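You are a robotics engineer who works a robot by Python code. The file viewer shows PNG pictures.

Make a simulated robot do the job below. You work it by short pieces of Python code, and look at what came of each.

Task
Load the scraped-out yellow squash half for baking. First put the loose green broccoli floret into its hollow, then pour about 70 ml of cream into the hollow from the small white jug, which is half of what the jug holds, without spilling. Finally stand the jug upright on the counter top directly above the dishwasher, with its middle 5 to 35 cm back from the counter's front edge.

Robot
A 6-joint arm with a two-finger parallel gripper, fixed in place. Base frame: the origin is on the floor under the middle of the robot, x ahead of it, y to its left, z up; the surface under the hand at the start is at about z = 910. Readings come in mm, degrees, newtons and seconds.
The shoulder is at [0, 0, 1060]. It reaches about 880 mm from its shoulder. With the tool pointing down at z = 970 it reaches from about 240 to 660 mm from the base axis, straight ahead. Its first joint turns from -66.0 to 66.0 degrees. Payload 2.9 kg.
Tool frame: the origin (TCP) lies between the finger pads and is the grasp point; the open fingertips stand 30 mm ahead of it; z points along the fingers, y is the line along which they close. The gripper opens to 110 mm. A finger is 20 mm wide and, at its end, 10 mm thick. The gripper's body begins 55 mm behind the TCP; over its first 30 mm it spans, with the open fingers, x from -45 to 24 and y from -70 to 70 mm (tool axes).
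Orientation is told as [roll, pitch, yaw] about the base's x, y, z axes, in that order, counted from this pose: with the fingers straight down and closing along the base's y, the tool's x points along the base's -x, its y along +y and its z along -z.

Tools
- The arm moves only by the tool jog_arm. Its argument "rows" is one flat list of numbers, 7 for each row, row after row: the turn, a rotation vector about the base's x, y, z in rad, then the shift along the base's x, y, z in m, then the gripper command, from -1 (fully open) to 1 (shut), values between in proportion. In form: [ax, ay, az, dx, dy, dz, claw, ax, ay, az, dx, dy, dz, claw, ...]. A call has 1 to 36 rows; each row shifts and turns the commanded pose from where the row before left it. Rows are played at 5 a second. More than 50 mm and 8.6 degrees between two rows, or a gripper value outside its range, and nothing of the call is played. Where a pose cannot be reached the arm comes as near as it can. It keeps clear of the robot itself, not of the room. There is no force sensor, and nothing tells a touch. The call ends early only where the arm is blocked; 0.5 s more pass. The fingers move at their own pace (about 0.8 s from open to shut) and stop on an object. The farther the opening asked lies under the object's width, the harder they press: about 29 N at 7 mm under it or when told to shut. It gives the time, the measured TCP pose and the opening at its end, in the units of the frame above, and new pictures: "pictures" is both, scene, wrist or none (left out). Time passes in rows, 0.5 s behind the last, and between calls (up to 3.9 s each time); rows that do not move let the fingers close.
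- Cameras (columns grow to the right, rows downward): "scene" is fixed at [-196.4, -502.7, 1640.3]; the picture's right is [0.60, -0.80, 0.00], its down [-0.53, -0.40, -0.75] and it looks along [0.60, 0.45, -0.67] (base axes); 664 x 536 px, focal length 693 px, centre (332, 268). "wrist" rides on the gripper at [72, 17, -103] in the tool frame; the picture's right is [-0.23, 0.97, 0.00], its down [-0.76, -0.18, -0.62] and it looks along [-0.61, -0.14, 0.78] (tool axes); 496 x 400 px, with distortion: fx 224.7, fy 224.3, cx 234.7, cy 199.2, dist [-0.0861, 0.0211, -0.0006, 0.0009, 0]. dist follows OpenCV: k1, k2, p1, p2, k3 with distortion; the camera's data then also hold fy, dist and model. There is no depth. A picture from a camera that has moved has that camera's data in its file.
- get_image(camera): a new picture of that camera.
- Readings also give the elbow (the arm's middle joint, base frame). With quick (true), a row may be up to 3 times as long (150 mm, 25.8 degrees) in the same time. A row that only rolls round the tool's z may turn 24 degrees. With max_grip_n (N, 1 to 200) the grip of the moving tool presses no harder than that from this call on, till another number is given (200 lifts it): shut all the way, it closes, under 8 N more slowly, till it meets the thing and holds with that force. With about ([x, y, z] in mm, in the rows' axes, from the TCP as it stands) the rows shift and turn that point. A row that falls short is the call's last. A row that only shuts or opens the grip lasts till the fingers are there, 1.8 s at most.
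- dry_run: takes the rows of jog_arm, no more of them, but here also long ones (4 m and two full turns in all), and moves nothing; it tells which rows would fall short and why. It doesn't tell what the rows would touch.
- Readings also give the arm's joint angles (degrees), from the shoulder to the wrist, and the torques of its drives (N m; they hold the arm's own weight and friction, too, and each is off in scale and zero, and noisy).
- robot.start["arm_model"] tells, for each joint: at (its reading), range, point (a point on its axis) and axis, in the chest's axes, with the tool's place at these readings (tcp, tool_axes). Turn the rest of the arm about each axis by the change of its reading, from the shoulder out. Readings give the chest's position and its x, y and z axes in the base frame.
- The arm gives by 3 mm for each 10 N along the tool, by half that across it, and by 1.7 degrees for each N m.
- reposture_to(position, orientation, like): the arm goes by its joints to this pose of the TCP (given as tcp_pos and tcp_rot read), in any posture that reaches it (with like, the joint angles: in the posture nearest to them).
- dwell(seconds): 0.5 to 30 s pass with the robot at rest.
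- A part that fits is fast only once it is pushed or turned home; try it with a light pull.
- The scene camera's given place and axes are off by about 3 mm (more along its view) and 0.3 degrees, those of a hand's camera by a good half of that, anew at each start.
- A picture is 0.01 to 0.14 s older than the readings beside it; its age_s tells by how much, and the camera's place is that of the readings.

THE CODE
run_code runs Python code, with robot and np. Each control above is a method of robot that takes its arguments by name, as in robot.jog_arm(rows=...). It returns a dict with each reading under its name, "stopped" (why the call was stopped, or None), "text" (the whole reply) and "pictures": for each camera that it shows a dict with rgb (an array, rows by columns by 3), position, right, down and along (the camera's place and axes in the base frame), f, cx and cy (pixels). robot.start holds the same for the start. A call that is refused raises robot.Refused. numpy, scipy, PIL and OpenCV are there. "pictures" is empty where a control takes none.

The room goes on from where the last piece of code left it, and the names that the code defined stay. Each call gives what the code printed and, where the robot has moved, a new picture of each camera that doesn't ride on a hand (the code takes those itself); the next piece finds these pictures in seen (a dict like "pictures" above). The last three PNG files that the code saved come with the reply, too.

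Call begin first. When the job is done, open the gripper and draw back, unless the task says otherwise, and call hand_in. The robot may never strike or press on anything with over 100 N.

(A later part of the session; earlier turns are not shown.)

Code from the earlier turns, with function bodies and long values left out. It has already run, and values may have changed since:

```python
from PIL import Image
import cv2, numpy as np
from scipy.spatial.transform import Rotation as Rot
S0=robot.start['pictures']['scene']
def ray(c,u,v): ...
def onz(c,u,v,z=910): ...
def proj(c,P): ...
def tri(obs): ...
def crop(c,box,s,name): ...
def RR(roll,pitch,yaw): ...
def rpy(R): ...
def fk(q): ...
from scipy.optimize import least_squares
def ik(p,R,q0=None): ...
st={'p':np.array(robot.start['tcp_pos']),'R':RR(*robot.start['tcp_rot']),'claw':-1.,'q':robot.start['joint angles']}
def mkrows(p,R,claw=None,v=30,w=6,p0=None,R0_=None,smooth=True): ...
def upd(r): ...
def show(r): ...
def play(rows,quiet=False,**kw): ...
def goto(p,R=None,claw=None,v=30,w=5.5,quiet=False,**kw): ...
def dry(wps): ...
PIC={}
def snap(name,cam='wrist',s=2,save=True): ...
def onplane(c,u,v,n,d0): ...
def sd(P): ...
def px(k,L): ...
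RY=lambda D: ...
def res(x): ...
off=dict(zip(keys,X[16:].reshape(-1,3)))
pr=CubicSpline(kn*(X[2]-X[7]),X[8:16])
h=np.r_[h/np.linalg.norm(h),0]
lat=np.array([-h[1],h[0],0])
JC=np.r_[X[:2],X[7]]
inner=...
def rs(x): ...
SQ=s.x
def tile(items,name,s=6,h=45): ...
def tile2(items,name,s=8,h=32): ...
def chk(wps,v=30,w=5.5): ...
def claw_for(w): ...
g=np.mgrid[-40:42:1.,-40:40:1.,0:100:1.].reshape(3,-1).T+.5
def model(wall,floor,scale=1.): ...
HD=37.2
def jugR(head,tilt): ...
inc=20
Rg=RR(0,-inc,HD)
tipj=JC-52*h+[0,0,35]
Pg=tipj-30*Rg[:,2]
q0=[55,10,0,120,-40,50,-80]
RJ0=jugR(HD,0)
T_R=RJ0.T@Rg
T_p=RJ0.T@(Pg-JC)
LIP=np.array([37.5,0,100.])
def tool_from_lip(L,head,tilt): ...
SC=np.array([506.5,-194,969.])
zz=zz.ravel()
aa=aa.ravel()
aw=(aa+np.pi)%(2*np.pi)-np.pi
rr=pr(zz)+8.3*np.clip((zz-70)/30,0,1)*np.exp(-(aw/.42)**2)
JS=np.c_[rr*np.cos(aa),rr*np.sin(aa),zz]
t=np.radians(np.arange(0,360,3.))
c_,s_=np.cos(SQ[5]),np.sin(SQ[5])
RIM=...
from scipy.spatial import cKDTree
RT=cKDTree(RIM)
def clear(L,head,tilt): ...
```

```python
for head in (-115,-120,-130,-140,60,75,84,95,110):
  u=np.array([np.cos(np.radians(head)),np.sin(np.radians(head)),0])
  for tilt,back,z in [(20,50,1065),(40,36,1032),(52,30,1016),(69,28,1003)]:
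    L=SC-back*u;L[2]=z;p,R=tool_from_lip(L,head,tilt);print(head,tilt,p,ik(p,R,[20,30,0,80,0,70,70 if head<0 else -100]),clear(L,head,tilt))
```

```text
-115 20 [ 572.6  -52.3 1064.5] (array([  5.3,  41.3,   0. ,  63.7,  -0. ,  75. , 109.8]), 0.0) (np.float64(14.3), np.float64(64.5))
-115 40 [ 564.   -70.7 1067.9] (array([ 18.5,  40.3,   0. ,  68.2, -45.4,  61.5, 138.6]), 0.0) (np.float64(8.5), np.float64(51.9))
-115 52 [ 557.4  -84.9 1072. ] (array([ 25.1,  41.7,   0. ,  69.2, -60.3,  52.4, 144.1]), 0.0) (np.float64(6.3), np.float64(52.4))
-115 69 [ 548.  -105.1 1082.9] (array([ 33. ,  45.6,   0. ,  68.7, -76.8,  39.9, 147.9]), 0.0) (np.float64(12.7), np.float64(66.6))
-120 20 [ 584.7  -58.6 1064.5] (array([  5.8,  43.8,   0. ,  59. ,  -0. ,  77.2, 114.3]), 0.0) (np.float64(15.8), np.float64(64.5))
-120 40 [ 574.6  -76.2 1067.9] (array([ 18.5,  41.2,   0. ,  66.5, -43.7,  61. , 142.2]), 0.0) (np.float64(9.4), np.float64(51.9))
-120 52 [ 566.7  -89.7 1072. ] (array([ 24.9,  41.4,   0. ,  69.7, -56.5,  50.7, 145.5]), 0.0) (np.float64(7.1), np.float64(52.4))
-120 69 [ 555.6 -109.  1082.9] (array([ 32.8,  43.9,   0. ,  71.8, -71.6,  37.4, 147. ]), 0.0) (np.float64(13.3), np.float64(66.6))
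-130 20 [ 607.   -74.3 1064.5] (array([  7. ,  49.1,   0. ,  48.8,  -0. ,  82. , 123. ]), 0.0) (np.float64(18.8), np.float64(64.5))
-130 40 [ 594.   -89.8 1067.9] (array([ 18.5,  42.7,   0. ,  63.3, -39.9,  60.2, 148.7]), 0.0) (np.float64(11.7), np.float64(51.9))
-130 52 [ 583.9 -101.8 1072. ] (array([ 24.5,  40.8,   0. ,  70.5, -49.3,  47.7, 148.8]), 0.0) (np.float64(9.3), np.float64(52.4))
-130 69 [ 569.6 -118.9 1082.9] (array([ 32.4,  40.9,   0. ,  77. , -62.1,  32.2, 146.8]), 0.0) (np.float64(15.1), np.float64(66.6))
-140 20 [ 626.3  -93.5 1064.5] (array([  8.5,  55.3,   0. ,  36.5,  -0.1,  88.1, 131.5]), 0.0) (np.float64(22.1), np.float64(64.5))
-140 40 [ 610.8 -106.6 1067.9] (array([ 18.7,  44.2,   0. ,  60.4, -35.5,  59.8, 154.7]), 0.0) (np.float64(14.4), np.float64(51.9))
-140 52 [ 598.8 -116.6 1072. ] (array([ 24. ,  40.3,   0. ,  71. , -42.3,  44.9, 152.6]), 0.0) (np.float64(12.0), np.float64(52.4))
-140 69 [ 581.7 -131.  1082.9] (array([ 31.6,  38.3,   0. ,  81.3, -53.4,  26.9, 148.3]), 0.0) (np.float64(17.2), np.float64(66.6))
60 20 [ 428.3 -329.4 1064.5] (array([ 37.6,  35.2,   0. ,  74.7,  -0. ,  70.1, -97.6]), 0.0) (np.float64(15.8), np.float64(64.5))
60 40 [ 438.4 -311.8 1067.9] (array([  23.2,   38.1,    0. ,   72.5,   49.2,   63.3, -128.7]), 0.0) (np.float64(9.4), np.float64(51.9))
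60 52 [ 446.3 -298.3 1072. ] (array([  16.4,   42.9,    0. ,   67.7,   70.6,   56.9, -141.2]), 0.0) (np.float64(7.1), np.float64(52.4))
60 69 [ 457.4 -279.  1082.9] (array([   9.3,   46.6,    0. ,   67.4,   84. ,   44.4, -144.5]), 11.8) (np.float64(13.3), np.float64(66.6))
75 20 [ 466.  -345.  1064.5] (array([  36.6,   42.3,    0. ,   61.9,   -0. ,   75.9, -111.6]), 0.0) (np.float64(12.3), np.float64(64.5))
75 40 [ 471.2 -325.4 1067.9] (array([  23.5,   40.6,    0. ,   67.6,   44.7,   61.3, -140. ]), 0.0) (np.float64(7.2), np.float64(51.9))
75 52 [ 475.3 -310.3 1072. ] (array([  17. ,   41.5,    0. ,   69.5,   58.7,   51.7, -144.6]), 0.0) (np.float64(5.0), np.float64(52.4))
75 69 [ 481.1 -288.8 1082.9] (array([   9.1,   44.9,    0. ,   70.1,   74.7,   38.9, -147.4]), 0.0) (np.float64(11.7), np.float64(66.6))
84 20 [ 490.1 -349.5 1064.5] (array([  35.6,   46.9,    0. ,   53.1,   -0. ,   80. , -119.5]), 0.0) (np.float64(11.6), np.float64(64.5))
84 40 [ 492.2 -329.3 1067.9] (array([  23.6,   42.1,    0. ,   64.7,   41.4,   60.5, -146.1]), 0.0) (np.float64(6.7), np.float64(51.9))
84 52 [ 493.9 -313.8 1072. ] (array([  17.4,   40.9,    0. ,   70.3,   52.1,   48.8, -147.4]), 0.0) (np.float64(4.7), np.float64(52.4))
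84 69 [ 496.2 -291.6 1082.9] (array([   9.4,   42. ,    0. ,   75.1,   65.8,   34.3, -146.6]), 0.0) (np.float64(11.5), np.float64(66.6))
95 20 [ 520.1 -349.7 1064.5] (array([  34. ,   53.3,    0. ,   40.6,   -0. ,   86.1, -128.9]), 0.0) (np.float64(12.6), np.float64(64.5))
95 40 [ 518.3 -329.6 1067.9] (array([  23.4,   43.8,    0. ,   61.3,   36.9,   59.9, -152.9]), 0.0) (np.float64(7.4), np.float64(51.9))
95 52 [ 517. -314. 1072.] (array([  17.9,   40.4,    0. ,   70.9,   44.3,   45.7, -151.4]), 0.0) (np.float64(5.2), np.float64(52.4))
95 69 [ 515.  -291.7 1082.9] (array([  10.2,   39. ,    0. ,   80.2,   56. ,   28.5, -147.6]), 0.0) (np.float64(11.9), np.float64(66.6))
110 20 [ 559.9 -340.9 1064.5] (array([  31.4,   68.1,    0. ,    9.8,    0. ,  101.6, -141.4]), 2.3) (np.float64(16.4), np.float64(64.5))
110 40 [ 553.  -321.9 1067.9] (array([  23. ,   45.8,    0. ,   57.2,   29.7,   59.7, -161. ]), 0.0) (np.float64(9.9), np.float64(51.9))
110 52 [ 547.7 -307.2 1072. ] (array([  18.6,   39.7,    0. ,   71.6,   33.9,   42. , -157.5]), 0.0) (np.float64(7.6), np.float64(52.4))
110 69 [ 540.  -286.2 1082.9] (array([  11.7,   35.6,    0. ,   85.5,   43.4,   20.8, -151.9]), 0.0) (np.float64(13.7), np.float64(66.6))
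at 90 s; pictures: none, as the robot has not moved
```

```python
wp=[([450,-200,1110],RR(0,0,0)),([300,-190,1110],RR(0,-8,25)),(Pg+[0,0,95],Rg),(Pg+[0,0,45],Rg)]
chk(wp)
goto(*wp[0],claw=claw_for(50),v=35,max_grip_n=200)
for p,R in wp[1:3]: goto(p,R,v=30)
upd(robot.dwell(seconds=0.5));c=snap('h1')
def overlay(c,Ps,name,box=None,s=2,cols=None):
    box=box or (0,0,c['rgb'].shape[1],c['rgb'].shape[0])
    im=Image.fromarray(c['rgb']).crop(box);g=np.array(im.resize((im.width*s,im.height*s),Image.BICUBIC)).copy()
    for i,P in enumerate(Ps):
        for u,v in (proj(c,P)-box[:2])*s: cv2.circle(g,(int(u),int(v)),2,[(255,0,0),(0,0,255),(0,255,0),(255,255,0)][i%4],-1)
    Image.fromarray(g).save(name)
HND=np.array([[-36,0,22],[-51.3,0,29],[-64.7,0,41.7],[-72.9,0,56.9],[-74.8,0,71.2],[-68.4,0,84.1],[-57.3,0,91.9],[-43.9,0,93.2],[-31,0,91]])
JRIM=JS[zz==100]
overlay(c,[HND@RJ0.T+JC,JRIM@RJ0.T+JC],'a.png',(140,60,360,260),5)
```

```text
every row is in reach 11
t 90.8 p [449.8, -202.9, 1109.7] rot [-0.1, -0.1, -0.2] w 50.0 q [24.1, 25.9, 0.0, 81.6, 0.3, 72.4, -24.1] tq [0.34, -11.87, 0.6, -5.73, 0.07, 0.13, -0.02] STOP: None
t 92.9 p [302.4, -190.6, 1110.5] rot [-0.1, -7.9, 25.1] w 50.0 q [38.7, 3.5, 0.0, 113.5, -13.8, 58.5, -51.7] tq [0.34, -6.75, 0.76, -5.62, -0.11, 0.02, -0.09] STOP: None
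t 94.4 p [209.7, -177.0, 1067.8] rot [-0.3, -19.8, 37.2] w 50.0 q [61.5, -2.8, 0.0, 132.1, -31.1, 49.2, -74.6] tq [0.54, -5.01, 0.64, -4.73, -0.43, -0.02, -0.06] STOP: None
at 95 s; pictures: scene, h1.png, a.png
```

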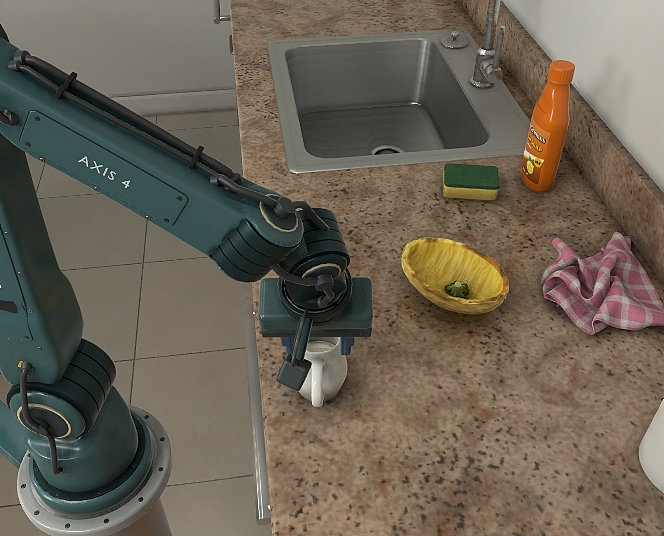

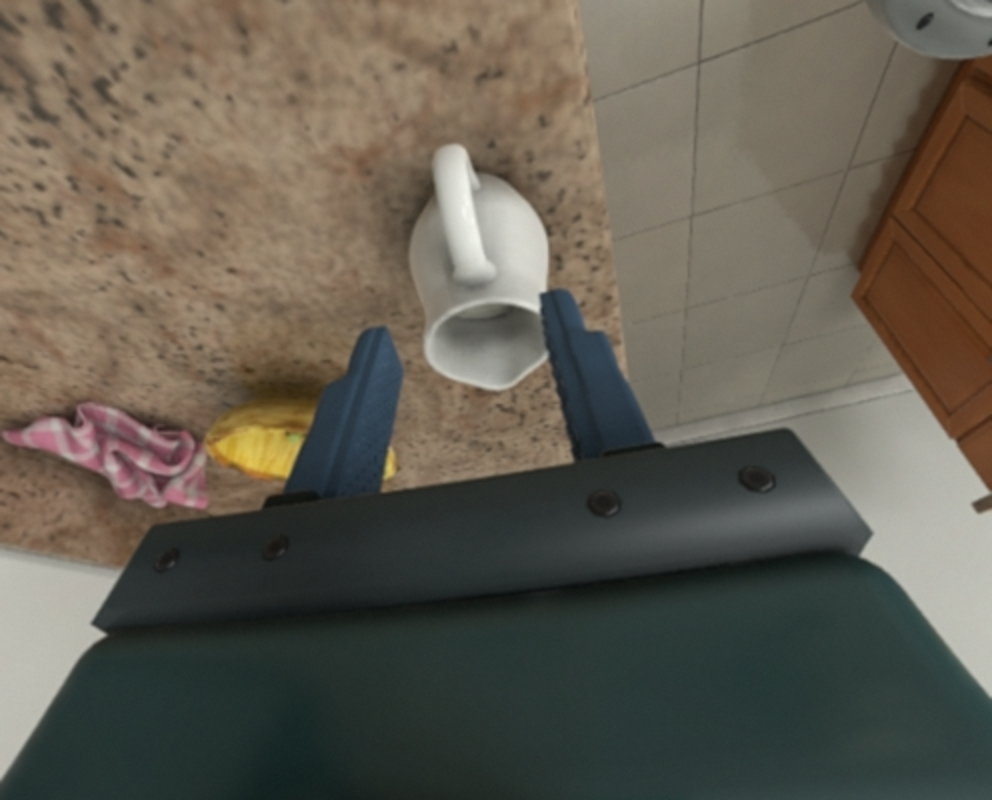

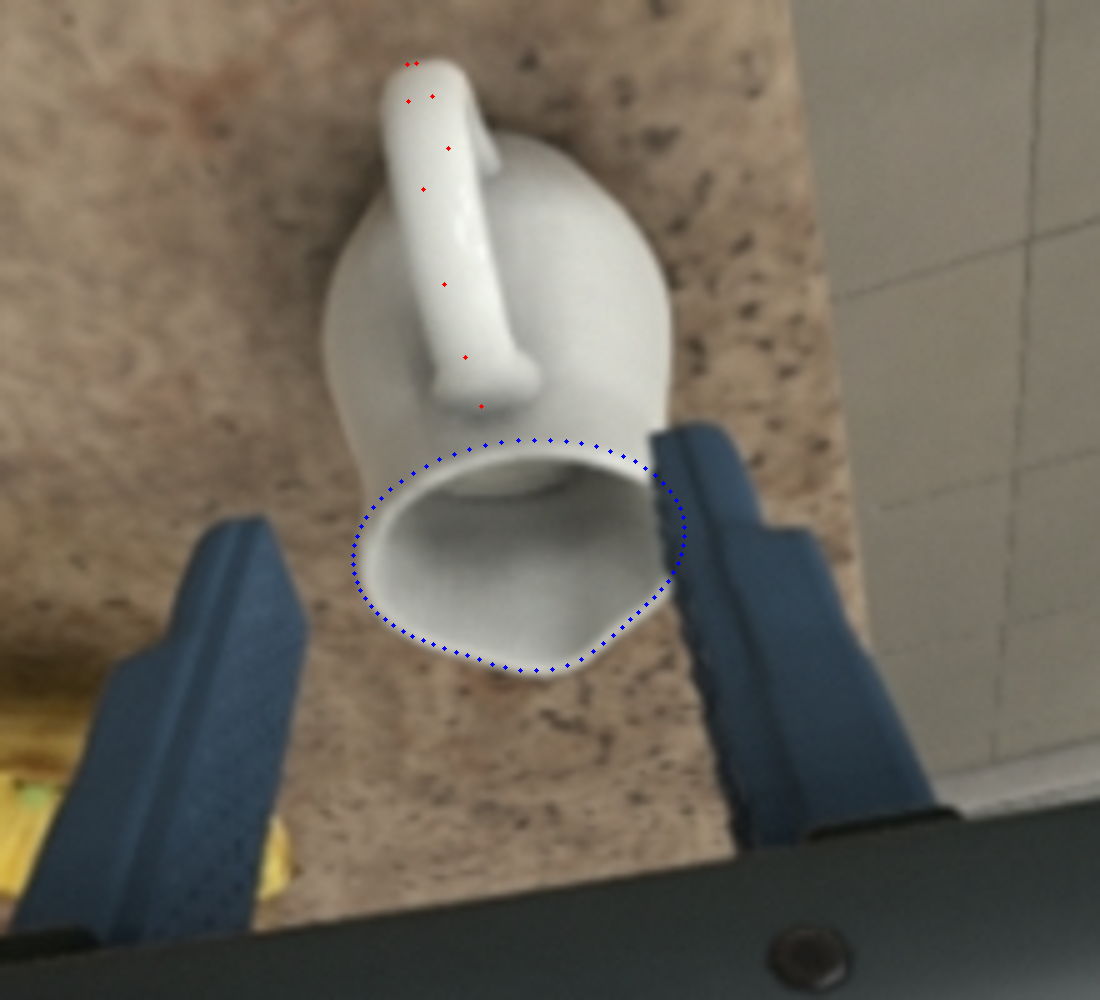

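```python
HD2=36.0
Rg=RR(0,-inc,HD2);Pg2=Pg+3.0*lat
wp=[(Pg2+[0,0,45],Rg),(Pg2,Rg)];chk(wp)
goto(*wp[0],v=15);upd(robot.dwell(seconds=0.5));c=snap('h2',save=False)
overlay(c,[HND@RJ0.T+JC,JRIM@RJ0.T+JC],'a.png',(130,70,370,280),4)
goto(*wp[1],v=10);upd(robot.dwell(seconds=0.5));c=snap('h3',save=False)
overlay(c,[HND@RJ0.T+JC,JRIM@RJ0.T+JC],'b.png',(130,70,370,280),4)
print(Pg2,st['mp'])
```

```text
every row is in reach 3
t 96.6 p [206.6, -175.2, 1019.0] rot [-0.1, -19.9, 36.1] w 50.0 q [60.6, 2.2, 0.0, 138.1, -25.8, 39.0, -80.2] tq [1.0, -5.65, 0.56, -4.39, -0.59, 0.07, -0.06] STOP: None
t 98.9 p [207.3, -175.1, 975.2] rot [-0.1, -19.9, 36.1] w 50.0 q [59.8, 9.1, 0.0, 141.7, -22.9, 29.2, -84.6] tq [0.73, -5.88, 0.61, -3.01, -0.58, -0.12, -0.11] STOP: None
[ 206.1 -174.   973.7] [ 207.3 -175.1  975.3]
at 99 s; pictures: scene, a.png, b.png
```

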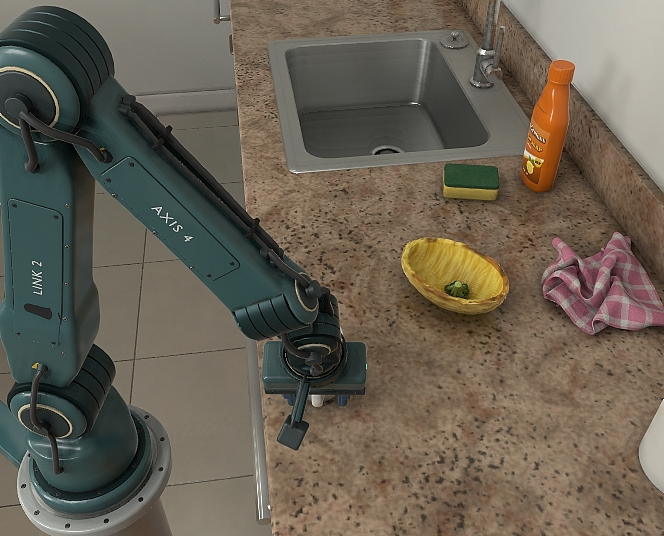

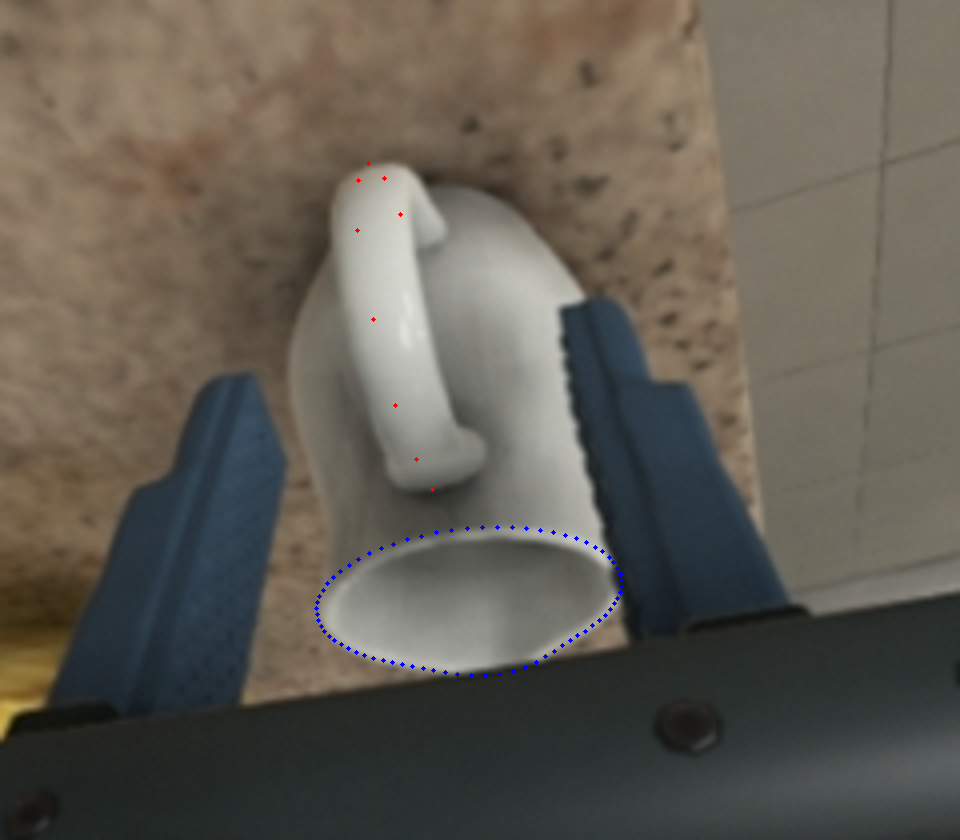

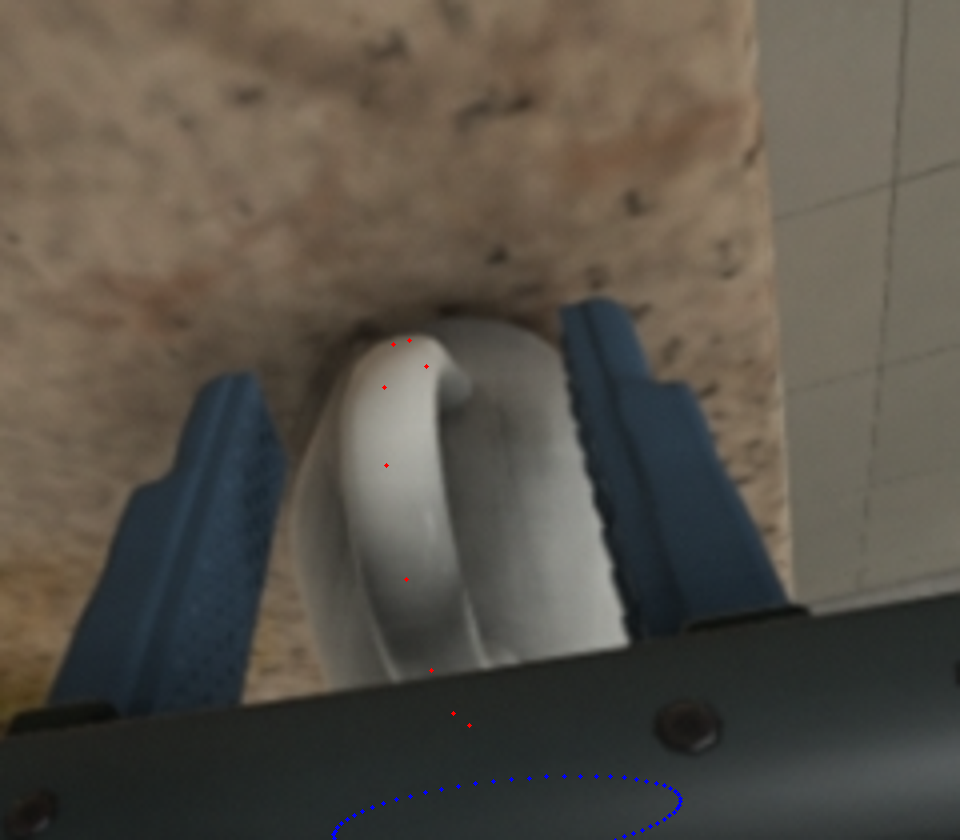

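```python
play([[0,0,0,0,0,0,claw_for(22)]]*4)
play([[0,0,0,0,0,0,1]]*6,max_grip_n=10)
play([[0,0,0,0,0,0,1]]*4,max_grip_n=200)
c=snap('h4');snap('h4s','scene',save=False)
overlay(c,[HND@RJ0.T+JC],'b.png',(130,70,370,280),4)
Gp,GR=st['mp'].copy(),st['mR'].copy()
```

```text
t 100.8 p [207.3, -175.1, 975.4] rot [-0.1, -19.9, 36.1] w 21.8 q [59.8, 9.0, 0.0, 141.7, -22.8, 29.2, -84.6] tq [0.82, -6.16, 0.59, -3.28, -0.67, -0.02, -0.06] STOP: None
t 103.2 p [207.1, -175.0, 975.3] rot [0.0, -19.9, 36.2] w 12.5 q [59.8, 9.1, 0.0, 141.7, -22.9, 29.4, -84.7] tq [0.84, -5.96, 0.49, -3.44, -0.68, -0.12, 0.0] STOP: None
t 104.1 p [207.1, -174.9, 975.3] rot [0.0, -19.8, 35.9] w 12.4 q [59.8, 9.0, 0.0, 141.7, -22.9, 29.3, -84.5] tq [1.03, -6.07, 0.58, -3.16, -0.63, -0.05, -0.1] STOP: None
at 104 s; pictures: scene, h4.png, b.png
```

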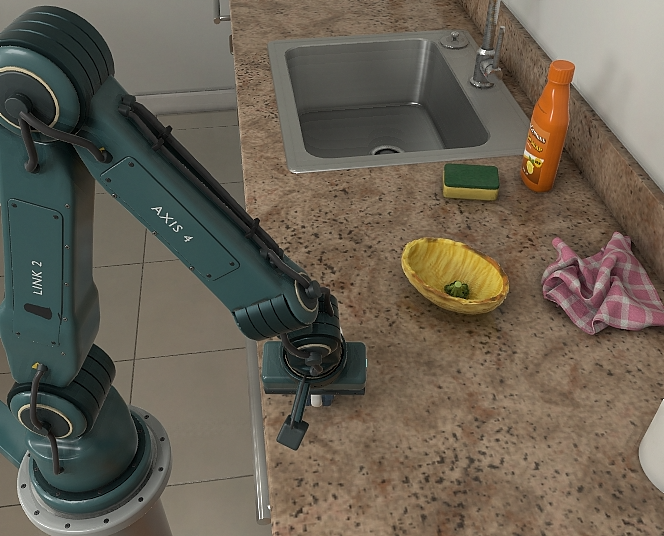

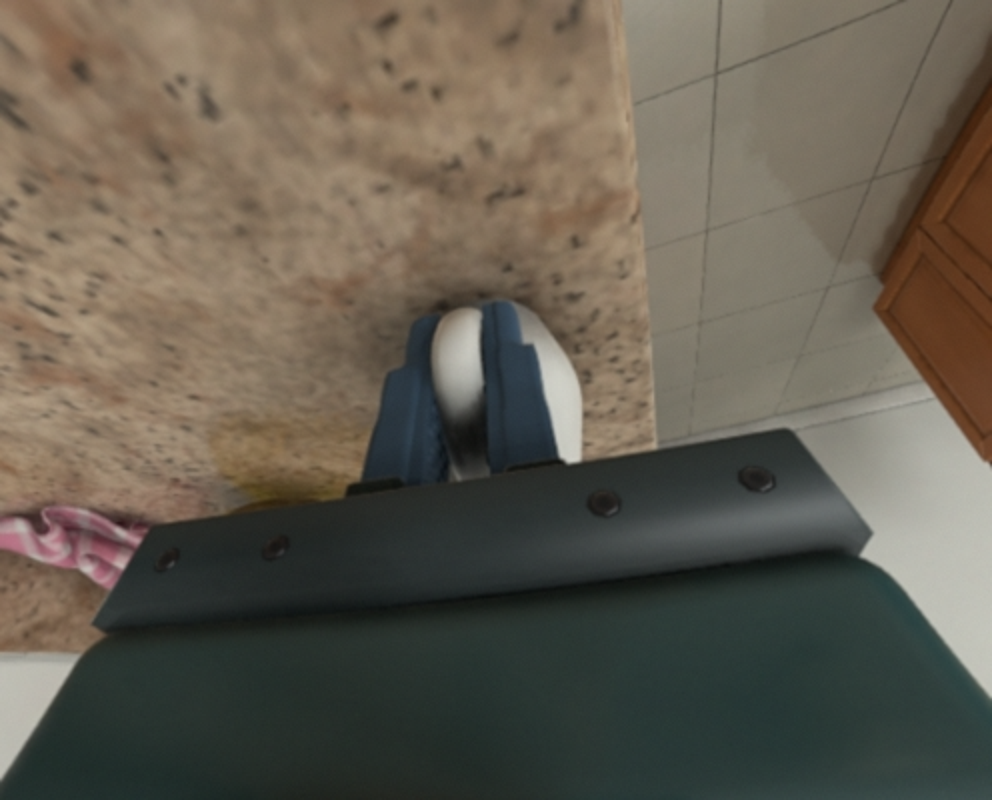

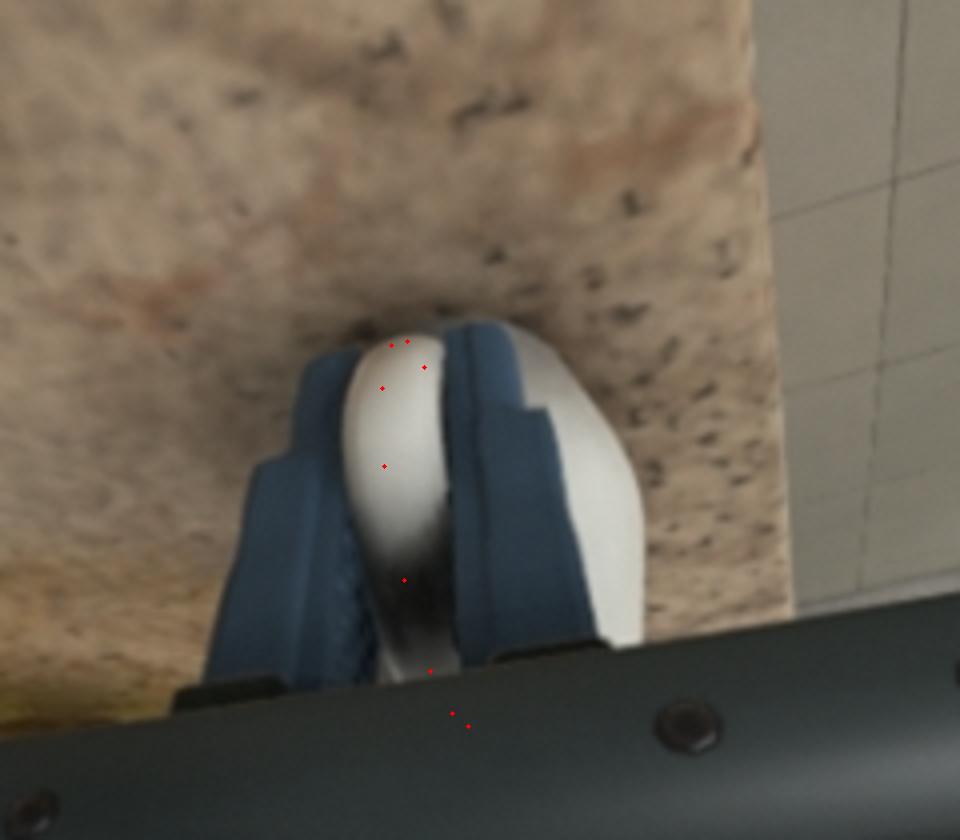

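```python
goto(st['p']+[0,0,15],v=4);upd(robot.dwell(seconds=2));show(st['r']);c=snap('h5',save=False)
def side(ks,name,box=(200,135,310,250),s=5):
    ims=[np.array(Image.fromarray(PIC[k]['rgb']).crop(box).resize(((box[2]-box[0])*s,(box[3]-box[1])*s),Image.BICUBIC)) for k in ks]
    a=np.dstack([ims[0].mean(2),ims[-1].mean(2),ims[-1].mean(2)]).astype(np.uint8)
    Image.fromarray(np.hstack(ims+[a])).save(name)
side(['h4','h5'],'a.png')
```

```text
t 105.7 p [207.7, -175.1, 989.7] rot [0.2, -19.7, 36.0] w 12.4 q [59.9, 6.6, 0.0, 140.5, -23.5, 32.7, -83.1] tq [1.03, -6.98, 0.55, -4.5, -1.21, 0.02, -0.07] STOP: None
t 107.7 p [207.7, -175.2, 989.6] rot [0.1, -19.7, 36.0] w 12.4 q [59.9, 6.7, 0.0, 140.5, -23.5, 32.7, -83.1] tq [0.97, -6.78, 0.68, -4.14, -1.09, -0.09, -0.06] STOP: None
at 108 s; pictures: scene, a.png
```

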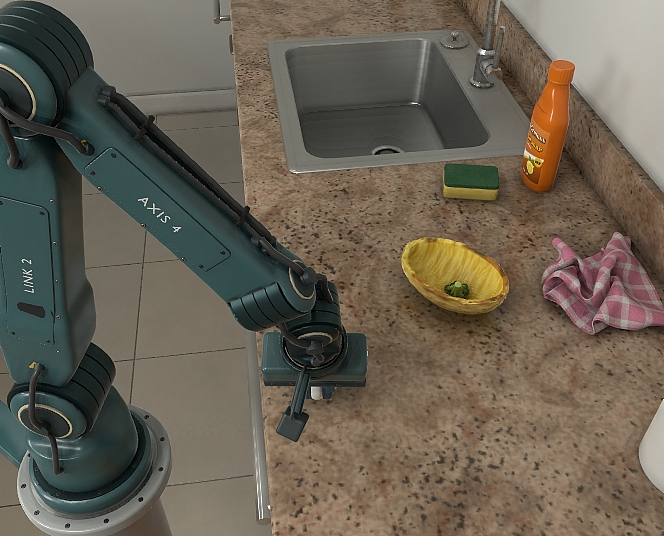

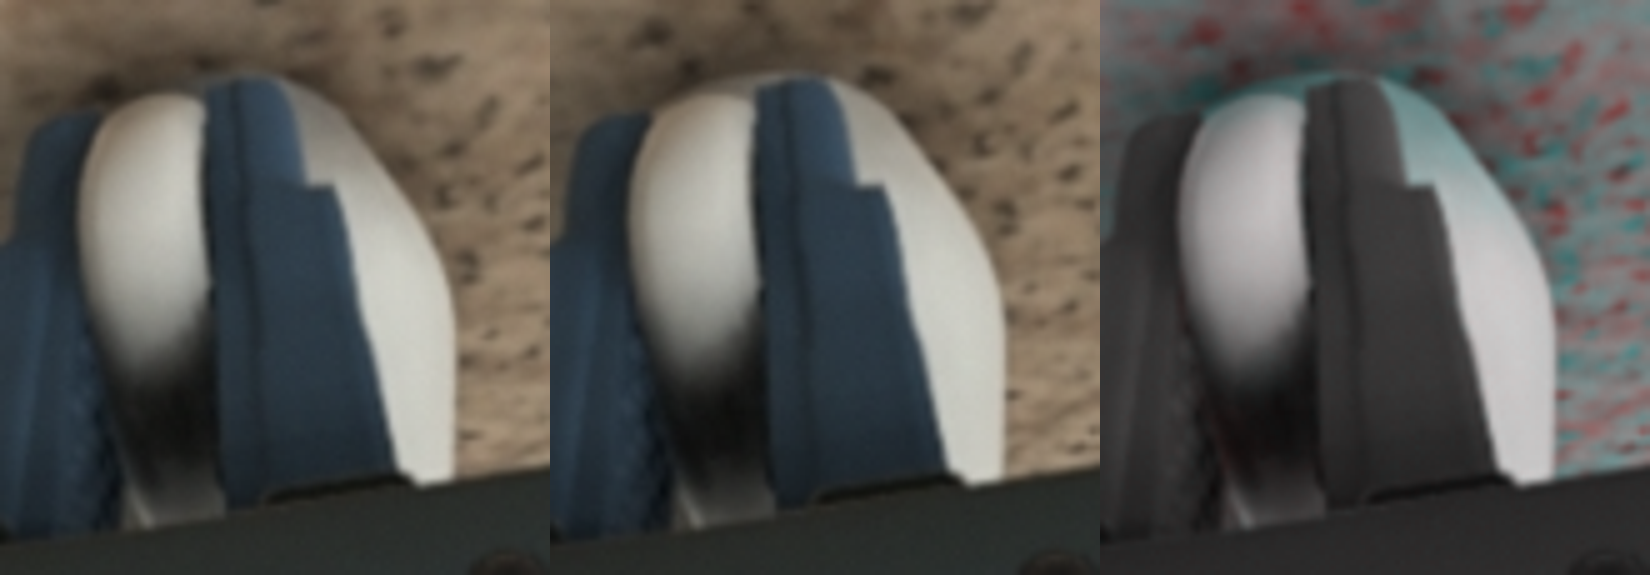

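```python
HDg=36.2;RJg=jugR(HDg,0);JCg=JC+0.8*lat
T_R=RJg.T@GR;T_p=RJg.T@(Gp-JCg);print(T_p,rpy(T_R))
def jug_now(c=None):
    p,R=(st['mp'],st['mR']) if c is None else (c['tp'],c['tR'])
    RJ=R@T_R.T;o=p-RJ@T_p;return o,RJ
def jug_info():
    o,RJ=jug_now();z=RJ[:,2]
    print('base',o,'lip',o+RJ@LIP,'tilt %.1f'%np.degrees(np.arccos(z[2])),'head %.1f'%(np.degrees(np.arctan2(RJ[1,1],RJ[0,1]))-90),'sidelean %.1f'%np.degrees(np.arcsin(RJ[2,1])))
def tool_from_base(B,head,tilt):
    RJ=jugR(head,tilt);return np.array(B)+RJ@T_p,RJ@T_R
wp=[tool_from_base(JCg+[15,0,60],HDg,0),tool_from_base([350,-130,1000],10,10),tool_from_base([420,-110,1000],-55,15)]
for p,R in wp: print(p,ik(p,R))
chk(wp)
for p,R in wp: goto(p,R,v=14,w=4)
upd(robot.dwell(seconds=1));jug_info();c=snap('m1','scene',save=False);snap('h6',save=False)
def jug_overlay(c,name,s=5,hw=90):
    o,RJ=jug_now(c);u,v=proj(c,o+RJ@[0,0,60])[0];box=(int(u-hw),int(v-hw),int(u+hw),int(v+hw))
    overlay(c,[JRIM@RJ.T+o,JS[zz==0][::2]@RJ.T+o,JS[zz==38][::2]@RJ.T+o],name,box,s);return box
jug_overlay(c,'a.png')
```

```text
[-62.   -0.2  64.7] [ -0.  -19.8  -0.3]
[ 222.1 -174.9 1035.3] (array([ 58.1,   1.6,   0. , 135.2, -26.8,  41.4, -75.8]), 0.0)
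[ 300.9 -138.8 1074.5] (array([ 30.3,   0.3,   0. , 124.9,  -9.2,  46.9, -32.9]), 0.0)
[ 395.1  -74.7 1078.6] (array([  8. ,  12.3,   0. , 108.6,   6.4,  55.7,  41.9]), 0.0)
every row is in reach 15
t 109.4 p [224.3, -176.1, 1036.7] rot [0.2, -19.7, 36.0] w 12.4 q [57.6, 1.8, 0.0, 134.6, -26.9, 41.7, -75.3] tq [1.23, -6.04, 0.47, -5.25, -1.12, -0.1, -0.02] STOP: None
t 112.1 p [302.0, -138.9, 1074.7] rot [0.2, -9.6, 9.8] w 12.4 q [30.2, 0.6, 0.0, 124.1, -9.3, 47.4, -32.7] tq [1.28, -6.79, 0.17, -6.14, -0.42, -0.49, -0.1] STOP: None
t 117.6 p [395.6, -77.0, 1078.8] rot [0.1, -4.9, -55.2] w 12.4 q [8.2, 12.4, 0.0, 108.2, 6.3, 55.8, 41.9] tq [0.89, -10.57, 0.53, -6.37, 0.04, -0.35, -0.03] STOP: None
base [ 420.6 -112.2 1000.4] lip [ 456.  -163.  1087.4] tilt 14.9 head -54.9 sidelean 0.2
at 119 s; pictures: scene, a.png
```

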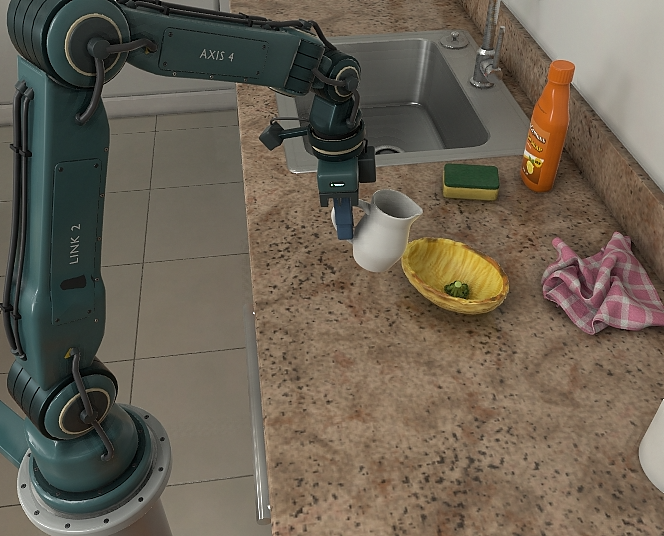

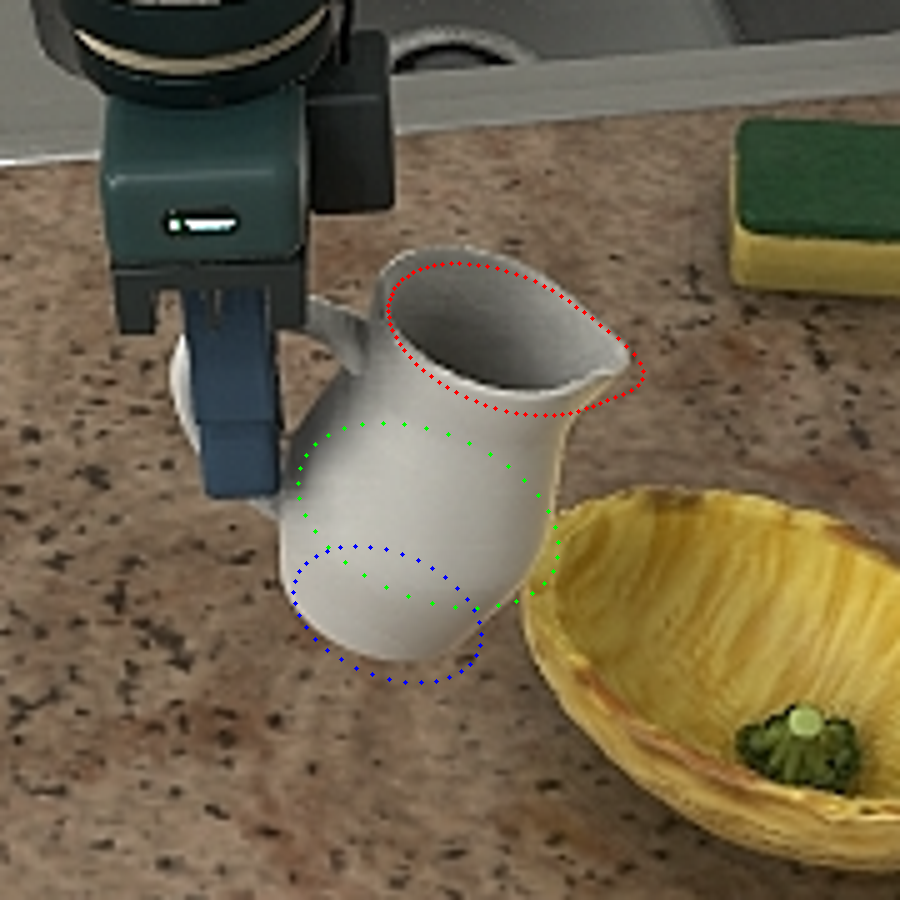

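```python
c=PIC['m1'];o,RJ=jug_now(c)
F=np.array([[x,y,z] for x in (-10,10) for y in (-16.2,) for z in np.arange(-10,31,4)]+[[x,-70,-55] for x in (-45,24)])@c['tR'].T+c['tp']
u,v=proj(c,o+RJ@[0,0,60])[0];box=(int(u-90),int(v-90),int(u+90),int(v+90))
overlay(c,[F,JRIM@RJ.T+o],'a.png',box,5)
side(['h5','h6'],'b.png')
PH=-118;U=np.array([np.cos(np.radians(PH)),np.sin(np.radians(PH)),0])
def lipat(back,z): L=SC-back*U;L[2]=z;return L
wp=[tool_from_base([500,-100,1000],-90,18),tool_from_lip(lipat(48,1078),PH,22)]
for p,R in wp: print(p,ik(p,R))
chk(wp)
for p,R in wp: goto(p,R,v=14,w=4)
upd(robot.dwell(seconds=1));jug_info();c=snap('m2','scene',save=False);jug_overlay(c,'c.png')
```

```text
[ 499.8  -61.  1080.7] (array([ 5.7, 28.5,  0. , 83.2,  4.8, 68.1, 80.1]), 0.0)
[ 578.4  -58.4 1082.6] (array([  7.6,  41.7,   0. ,  59.6, -10. ,  77.8, 120.5]), 0.0)
every row is in reach 9
t 121.7 p [501.2, -62.3, 1080.6] rot [-0.1, -1.7, -90.5] w 12.4 q [5.8, 28.8, 0.0, 82.4, 4.4, 68.7, 80.6] tq [1.21, -13.73, 0.56, -7.09, 0.0, 0.07, -0.04] STOP: None
t 124.4 p [579.8, -59.3, 1081.1] rot [0.0, 2.3, -118.5] w 12.4 q [7.6, 42.1, 0.0, 58.9, -10.2, 78.0, 120.9] tq [1.34, -17.16, 0.67, -6.69, -0.11, -0.04, -0.02] STOP: None
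base [564.2 -88.9 998.1] lip [ 529.9 -152.6 1076.6] tilt 22.1 head -118.2 sidelean 0.1
at 125 s; pictures: scene, a.png, b.png, c.png
```

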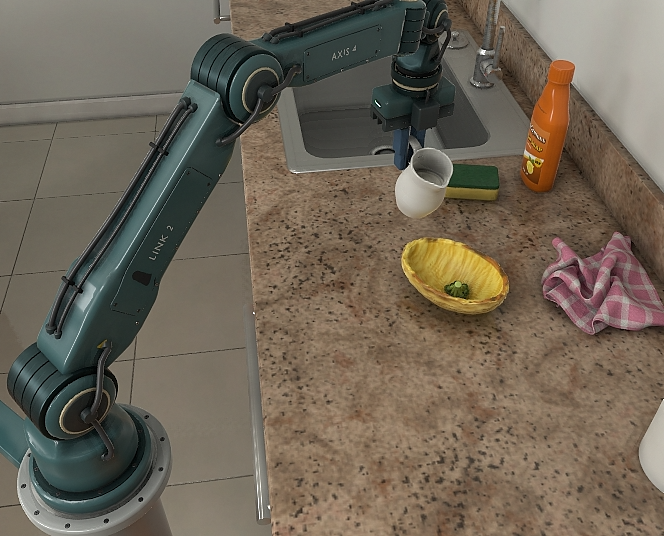

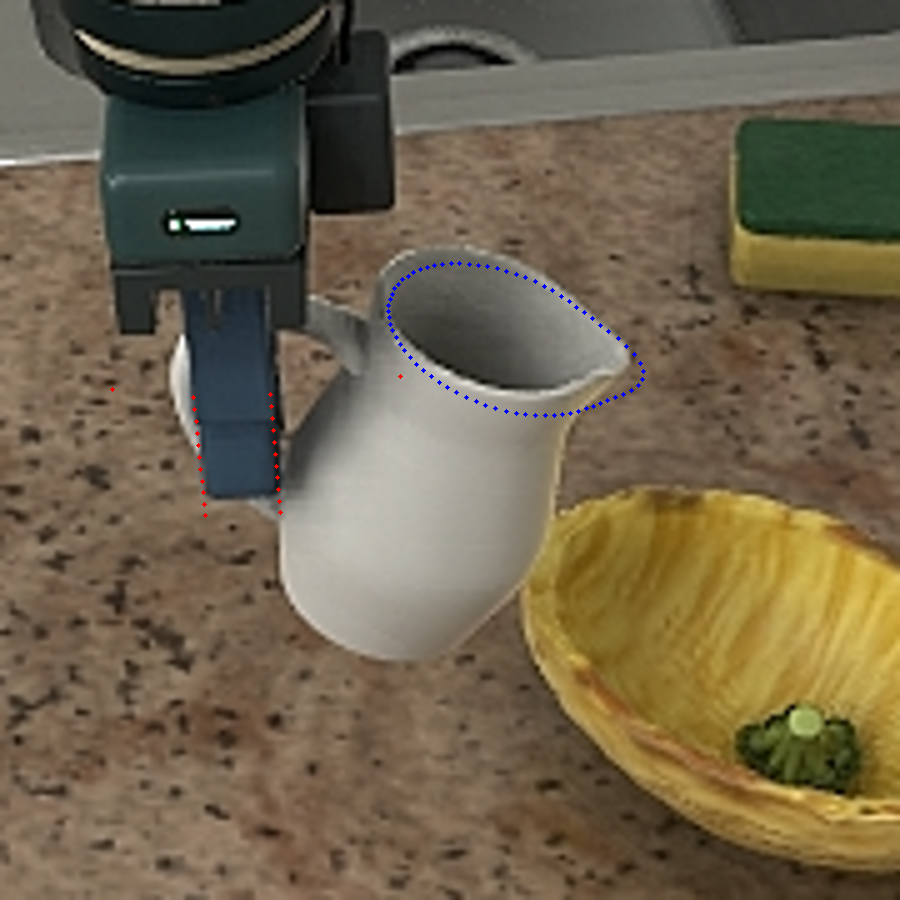

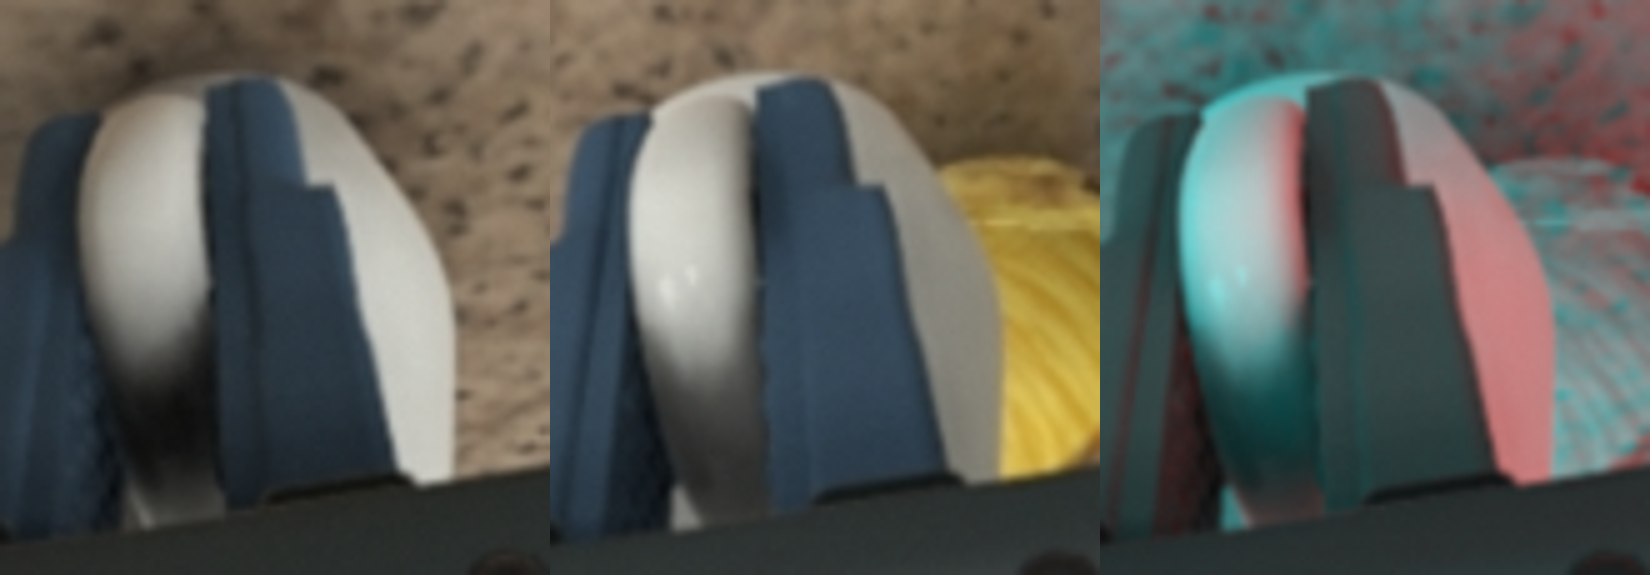

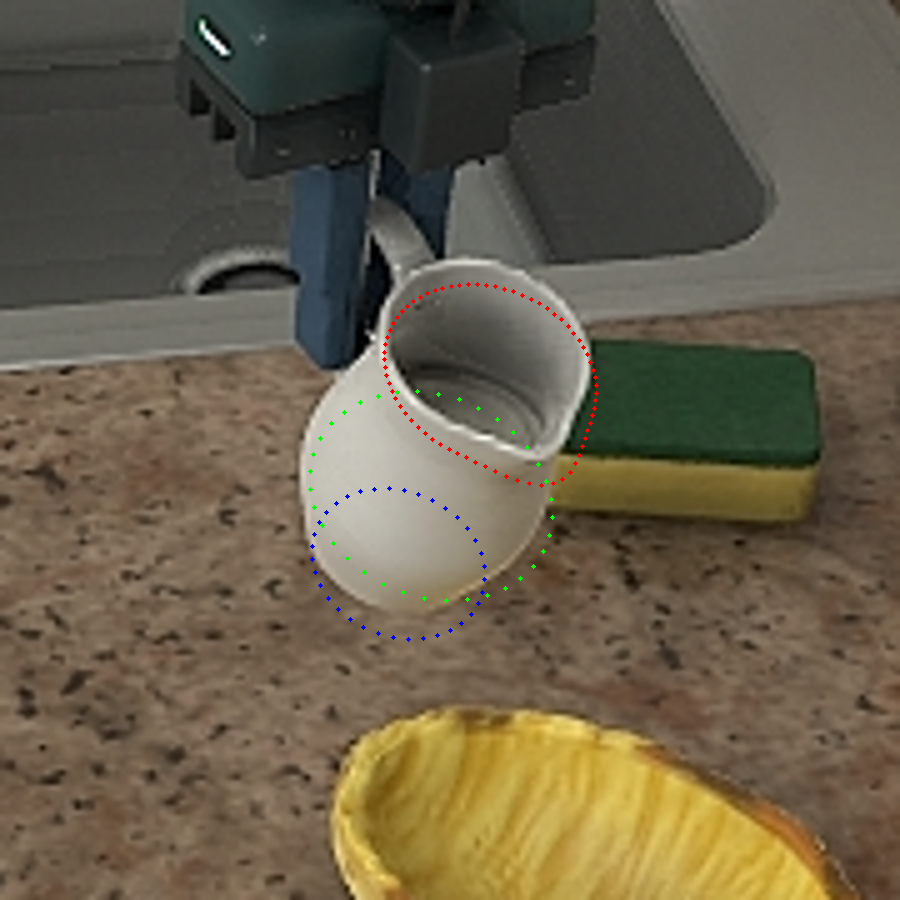

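```python
obs=[ray(PIC[k],a/2,b/2) for k,L in inner.items() for a,b in L]
obs+=[ray(PIC['l8'],a/2,b/2) for a,b in [(292,315),(310,260),(350,210),(420,170),(500,143),(580,145),(660,170),(708,220),(715,270),(690,320),(630,375),(560,405),(370,398),(315,365)]]
obs+=[(lambda od:(od[0]+np.array([2.5,1.8,-4.]),od[1]))(ray(S0,385+a/7,215+b/7)) for a,b in [(160,290),(200,215),(300,190),(420,200),(540,222),(660,280),(770,365),(828,460),(800,545),(700,592),(580,598),(440,555),(300,492),(200,390)]]
s=least_squares(rs,[510,-193,960,65,45,1.5]);print(s.x,np.degrees(s.x[5]),np.std(s.fun))
def prof(t): return lipat(np.interp(t,[22,40,52,60,70],[48,36,29,28,28]),np.interp(t,[22,35,45,52,60,70],[1078,1046,1029,1019,1011,1004]))
for t in (30,35,40,45,50,55,60,65,69):
    p,R=tool_from_lip(prof(t),PH,t);print(t,clear(prof(t),PH,t),ik(p,R))
def tilt_rows(ts):
    p0,Ra=st['p'],st['R'];rows=[]
    for t in ts:
        p,R=tool_from_lip(prof(t),PH,t)
        rows.append(list(Rot.from_matrix(R@Ra.T).as_rotvec())+list((p-p0)/1000)+[1]);p0,Ra=p,R
    return rows
def ease(a,b,n): s=np.linspace(0,1,n+1)[1:];return list(a+(b-a)*(3*s*s-2*s**3))
rows=tilt_rows(ease(22,69,20));t=robot.dry_run(rows=[float(x) for r_ in rows for x in r_])['text'];print(t);assert 'every row' in t
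play(tilt_rows(ease(22,47,22)));upd(robot.dwell(seconds=1.5));jug_info()
c=snap('m3','scene',save=False);box=jug_overlay(c,'a.png');crop(c,(385,175,525,325),7,'b.png');snap('h7')
```

```text
[ 507.7 -193.4  966.7   74.1   50.9    1.5] 83.96477437695202 1.2991601929566416
30 (np.float64(21.0), np.float64(66.8)) (array([ 13. ,  41.1,   0. ,  62.7, -31.8,  71. , 135.8]), 0.0)
35 (np.float64(16.1), np.float64(59.9)) (array([ 16. ,  40.9,   0. ,  64.7, -39.6,  66.3, 139.9]), 0.0)
40 (np.float64(13.6), np.float64(57.4)) (array([ 18.8,  40.8,   0. ,  66.1, -46.5,  62. , 143. ]), 0.0)
45 (np.float64(11.1), np.float64(55.4)) (array([ 21.6,  40.9,   0. ,  67.4, -52.2,  57.6, 144.7]), 0.0)
50 (np.float64(9.6), np.float64(55.3)) (array([ 24.3,  41.3,   0. ,  68.5, -57.3,  53.4, 145.9]), 0.0)
55 (np.float64(9.6), np.float64(56.9)) (array([ 26.8,  41.9,   0. ,  69.3, -62.2,  49.3, 146.8]), 0.0)
60 (np.float64(10.6), np.float64(59.8)) (array([ 29.2,  42.7,   0. ,  69.8, -66.7,  45.4, 147.4]), 0.0)
65 (np.float64(12.9), np.float64(64.4)) (array([ 31.4,  43.7,   0. ,  70.1, -71. ,  41.5, 147.9]), 0.0)
69 (np.float64(14.7), np.float64(68.3)) (array([ 33.1,  44.6,   0. ,  70.2, -74.3,  38.5, 148.1]), 0.0)
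every row is in reach
t 130.0 p [566.5, -83.1, 1075.5] rot [-0.4, 26.9, -118.7] w 12.4 q [22.5, 41.5, 0.0, 66.6, -54.9, 56.6, 146.6] tq [1.33, -16.52, 0.29, -6.26, -0.62, -0.75, -0.03] STOP: None
base [568.4 -79.3 986.1] lip [ 521.8 -166.  1027.4] tilt 46.7 head -118.3 sidelean -0.1
at 132 s; pictures: scene, a.png, b.png, h7.png
```

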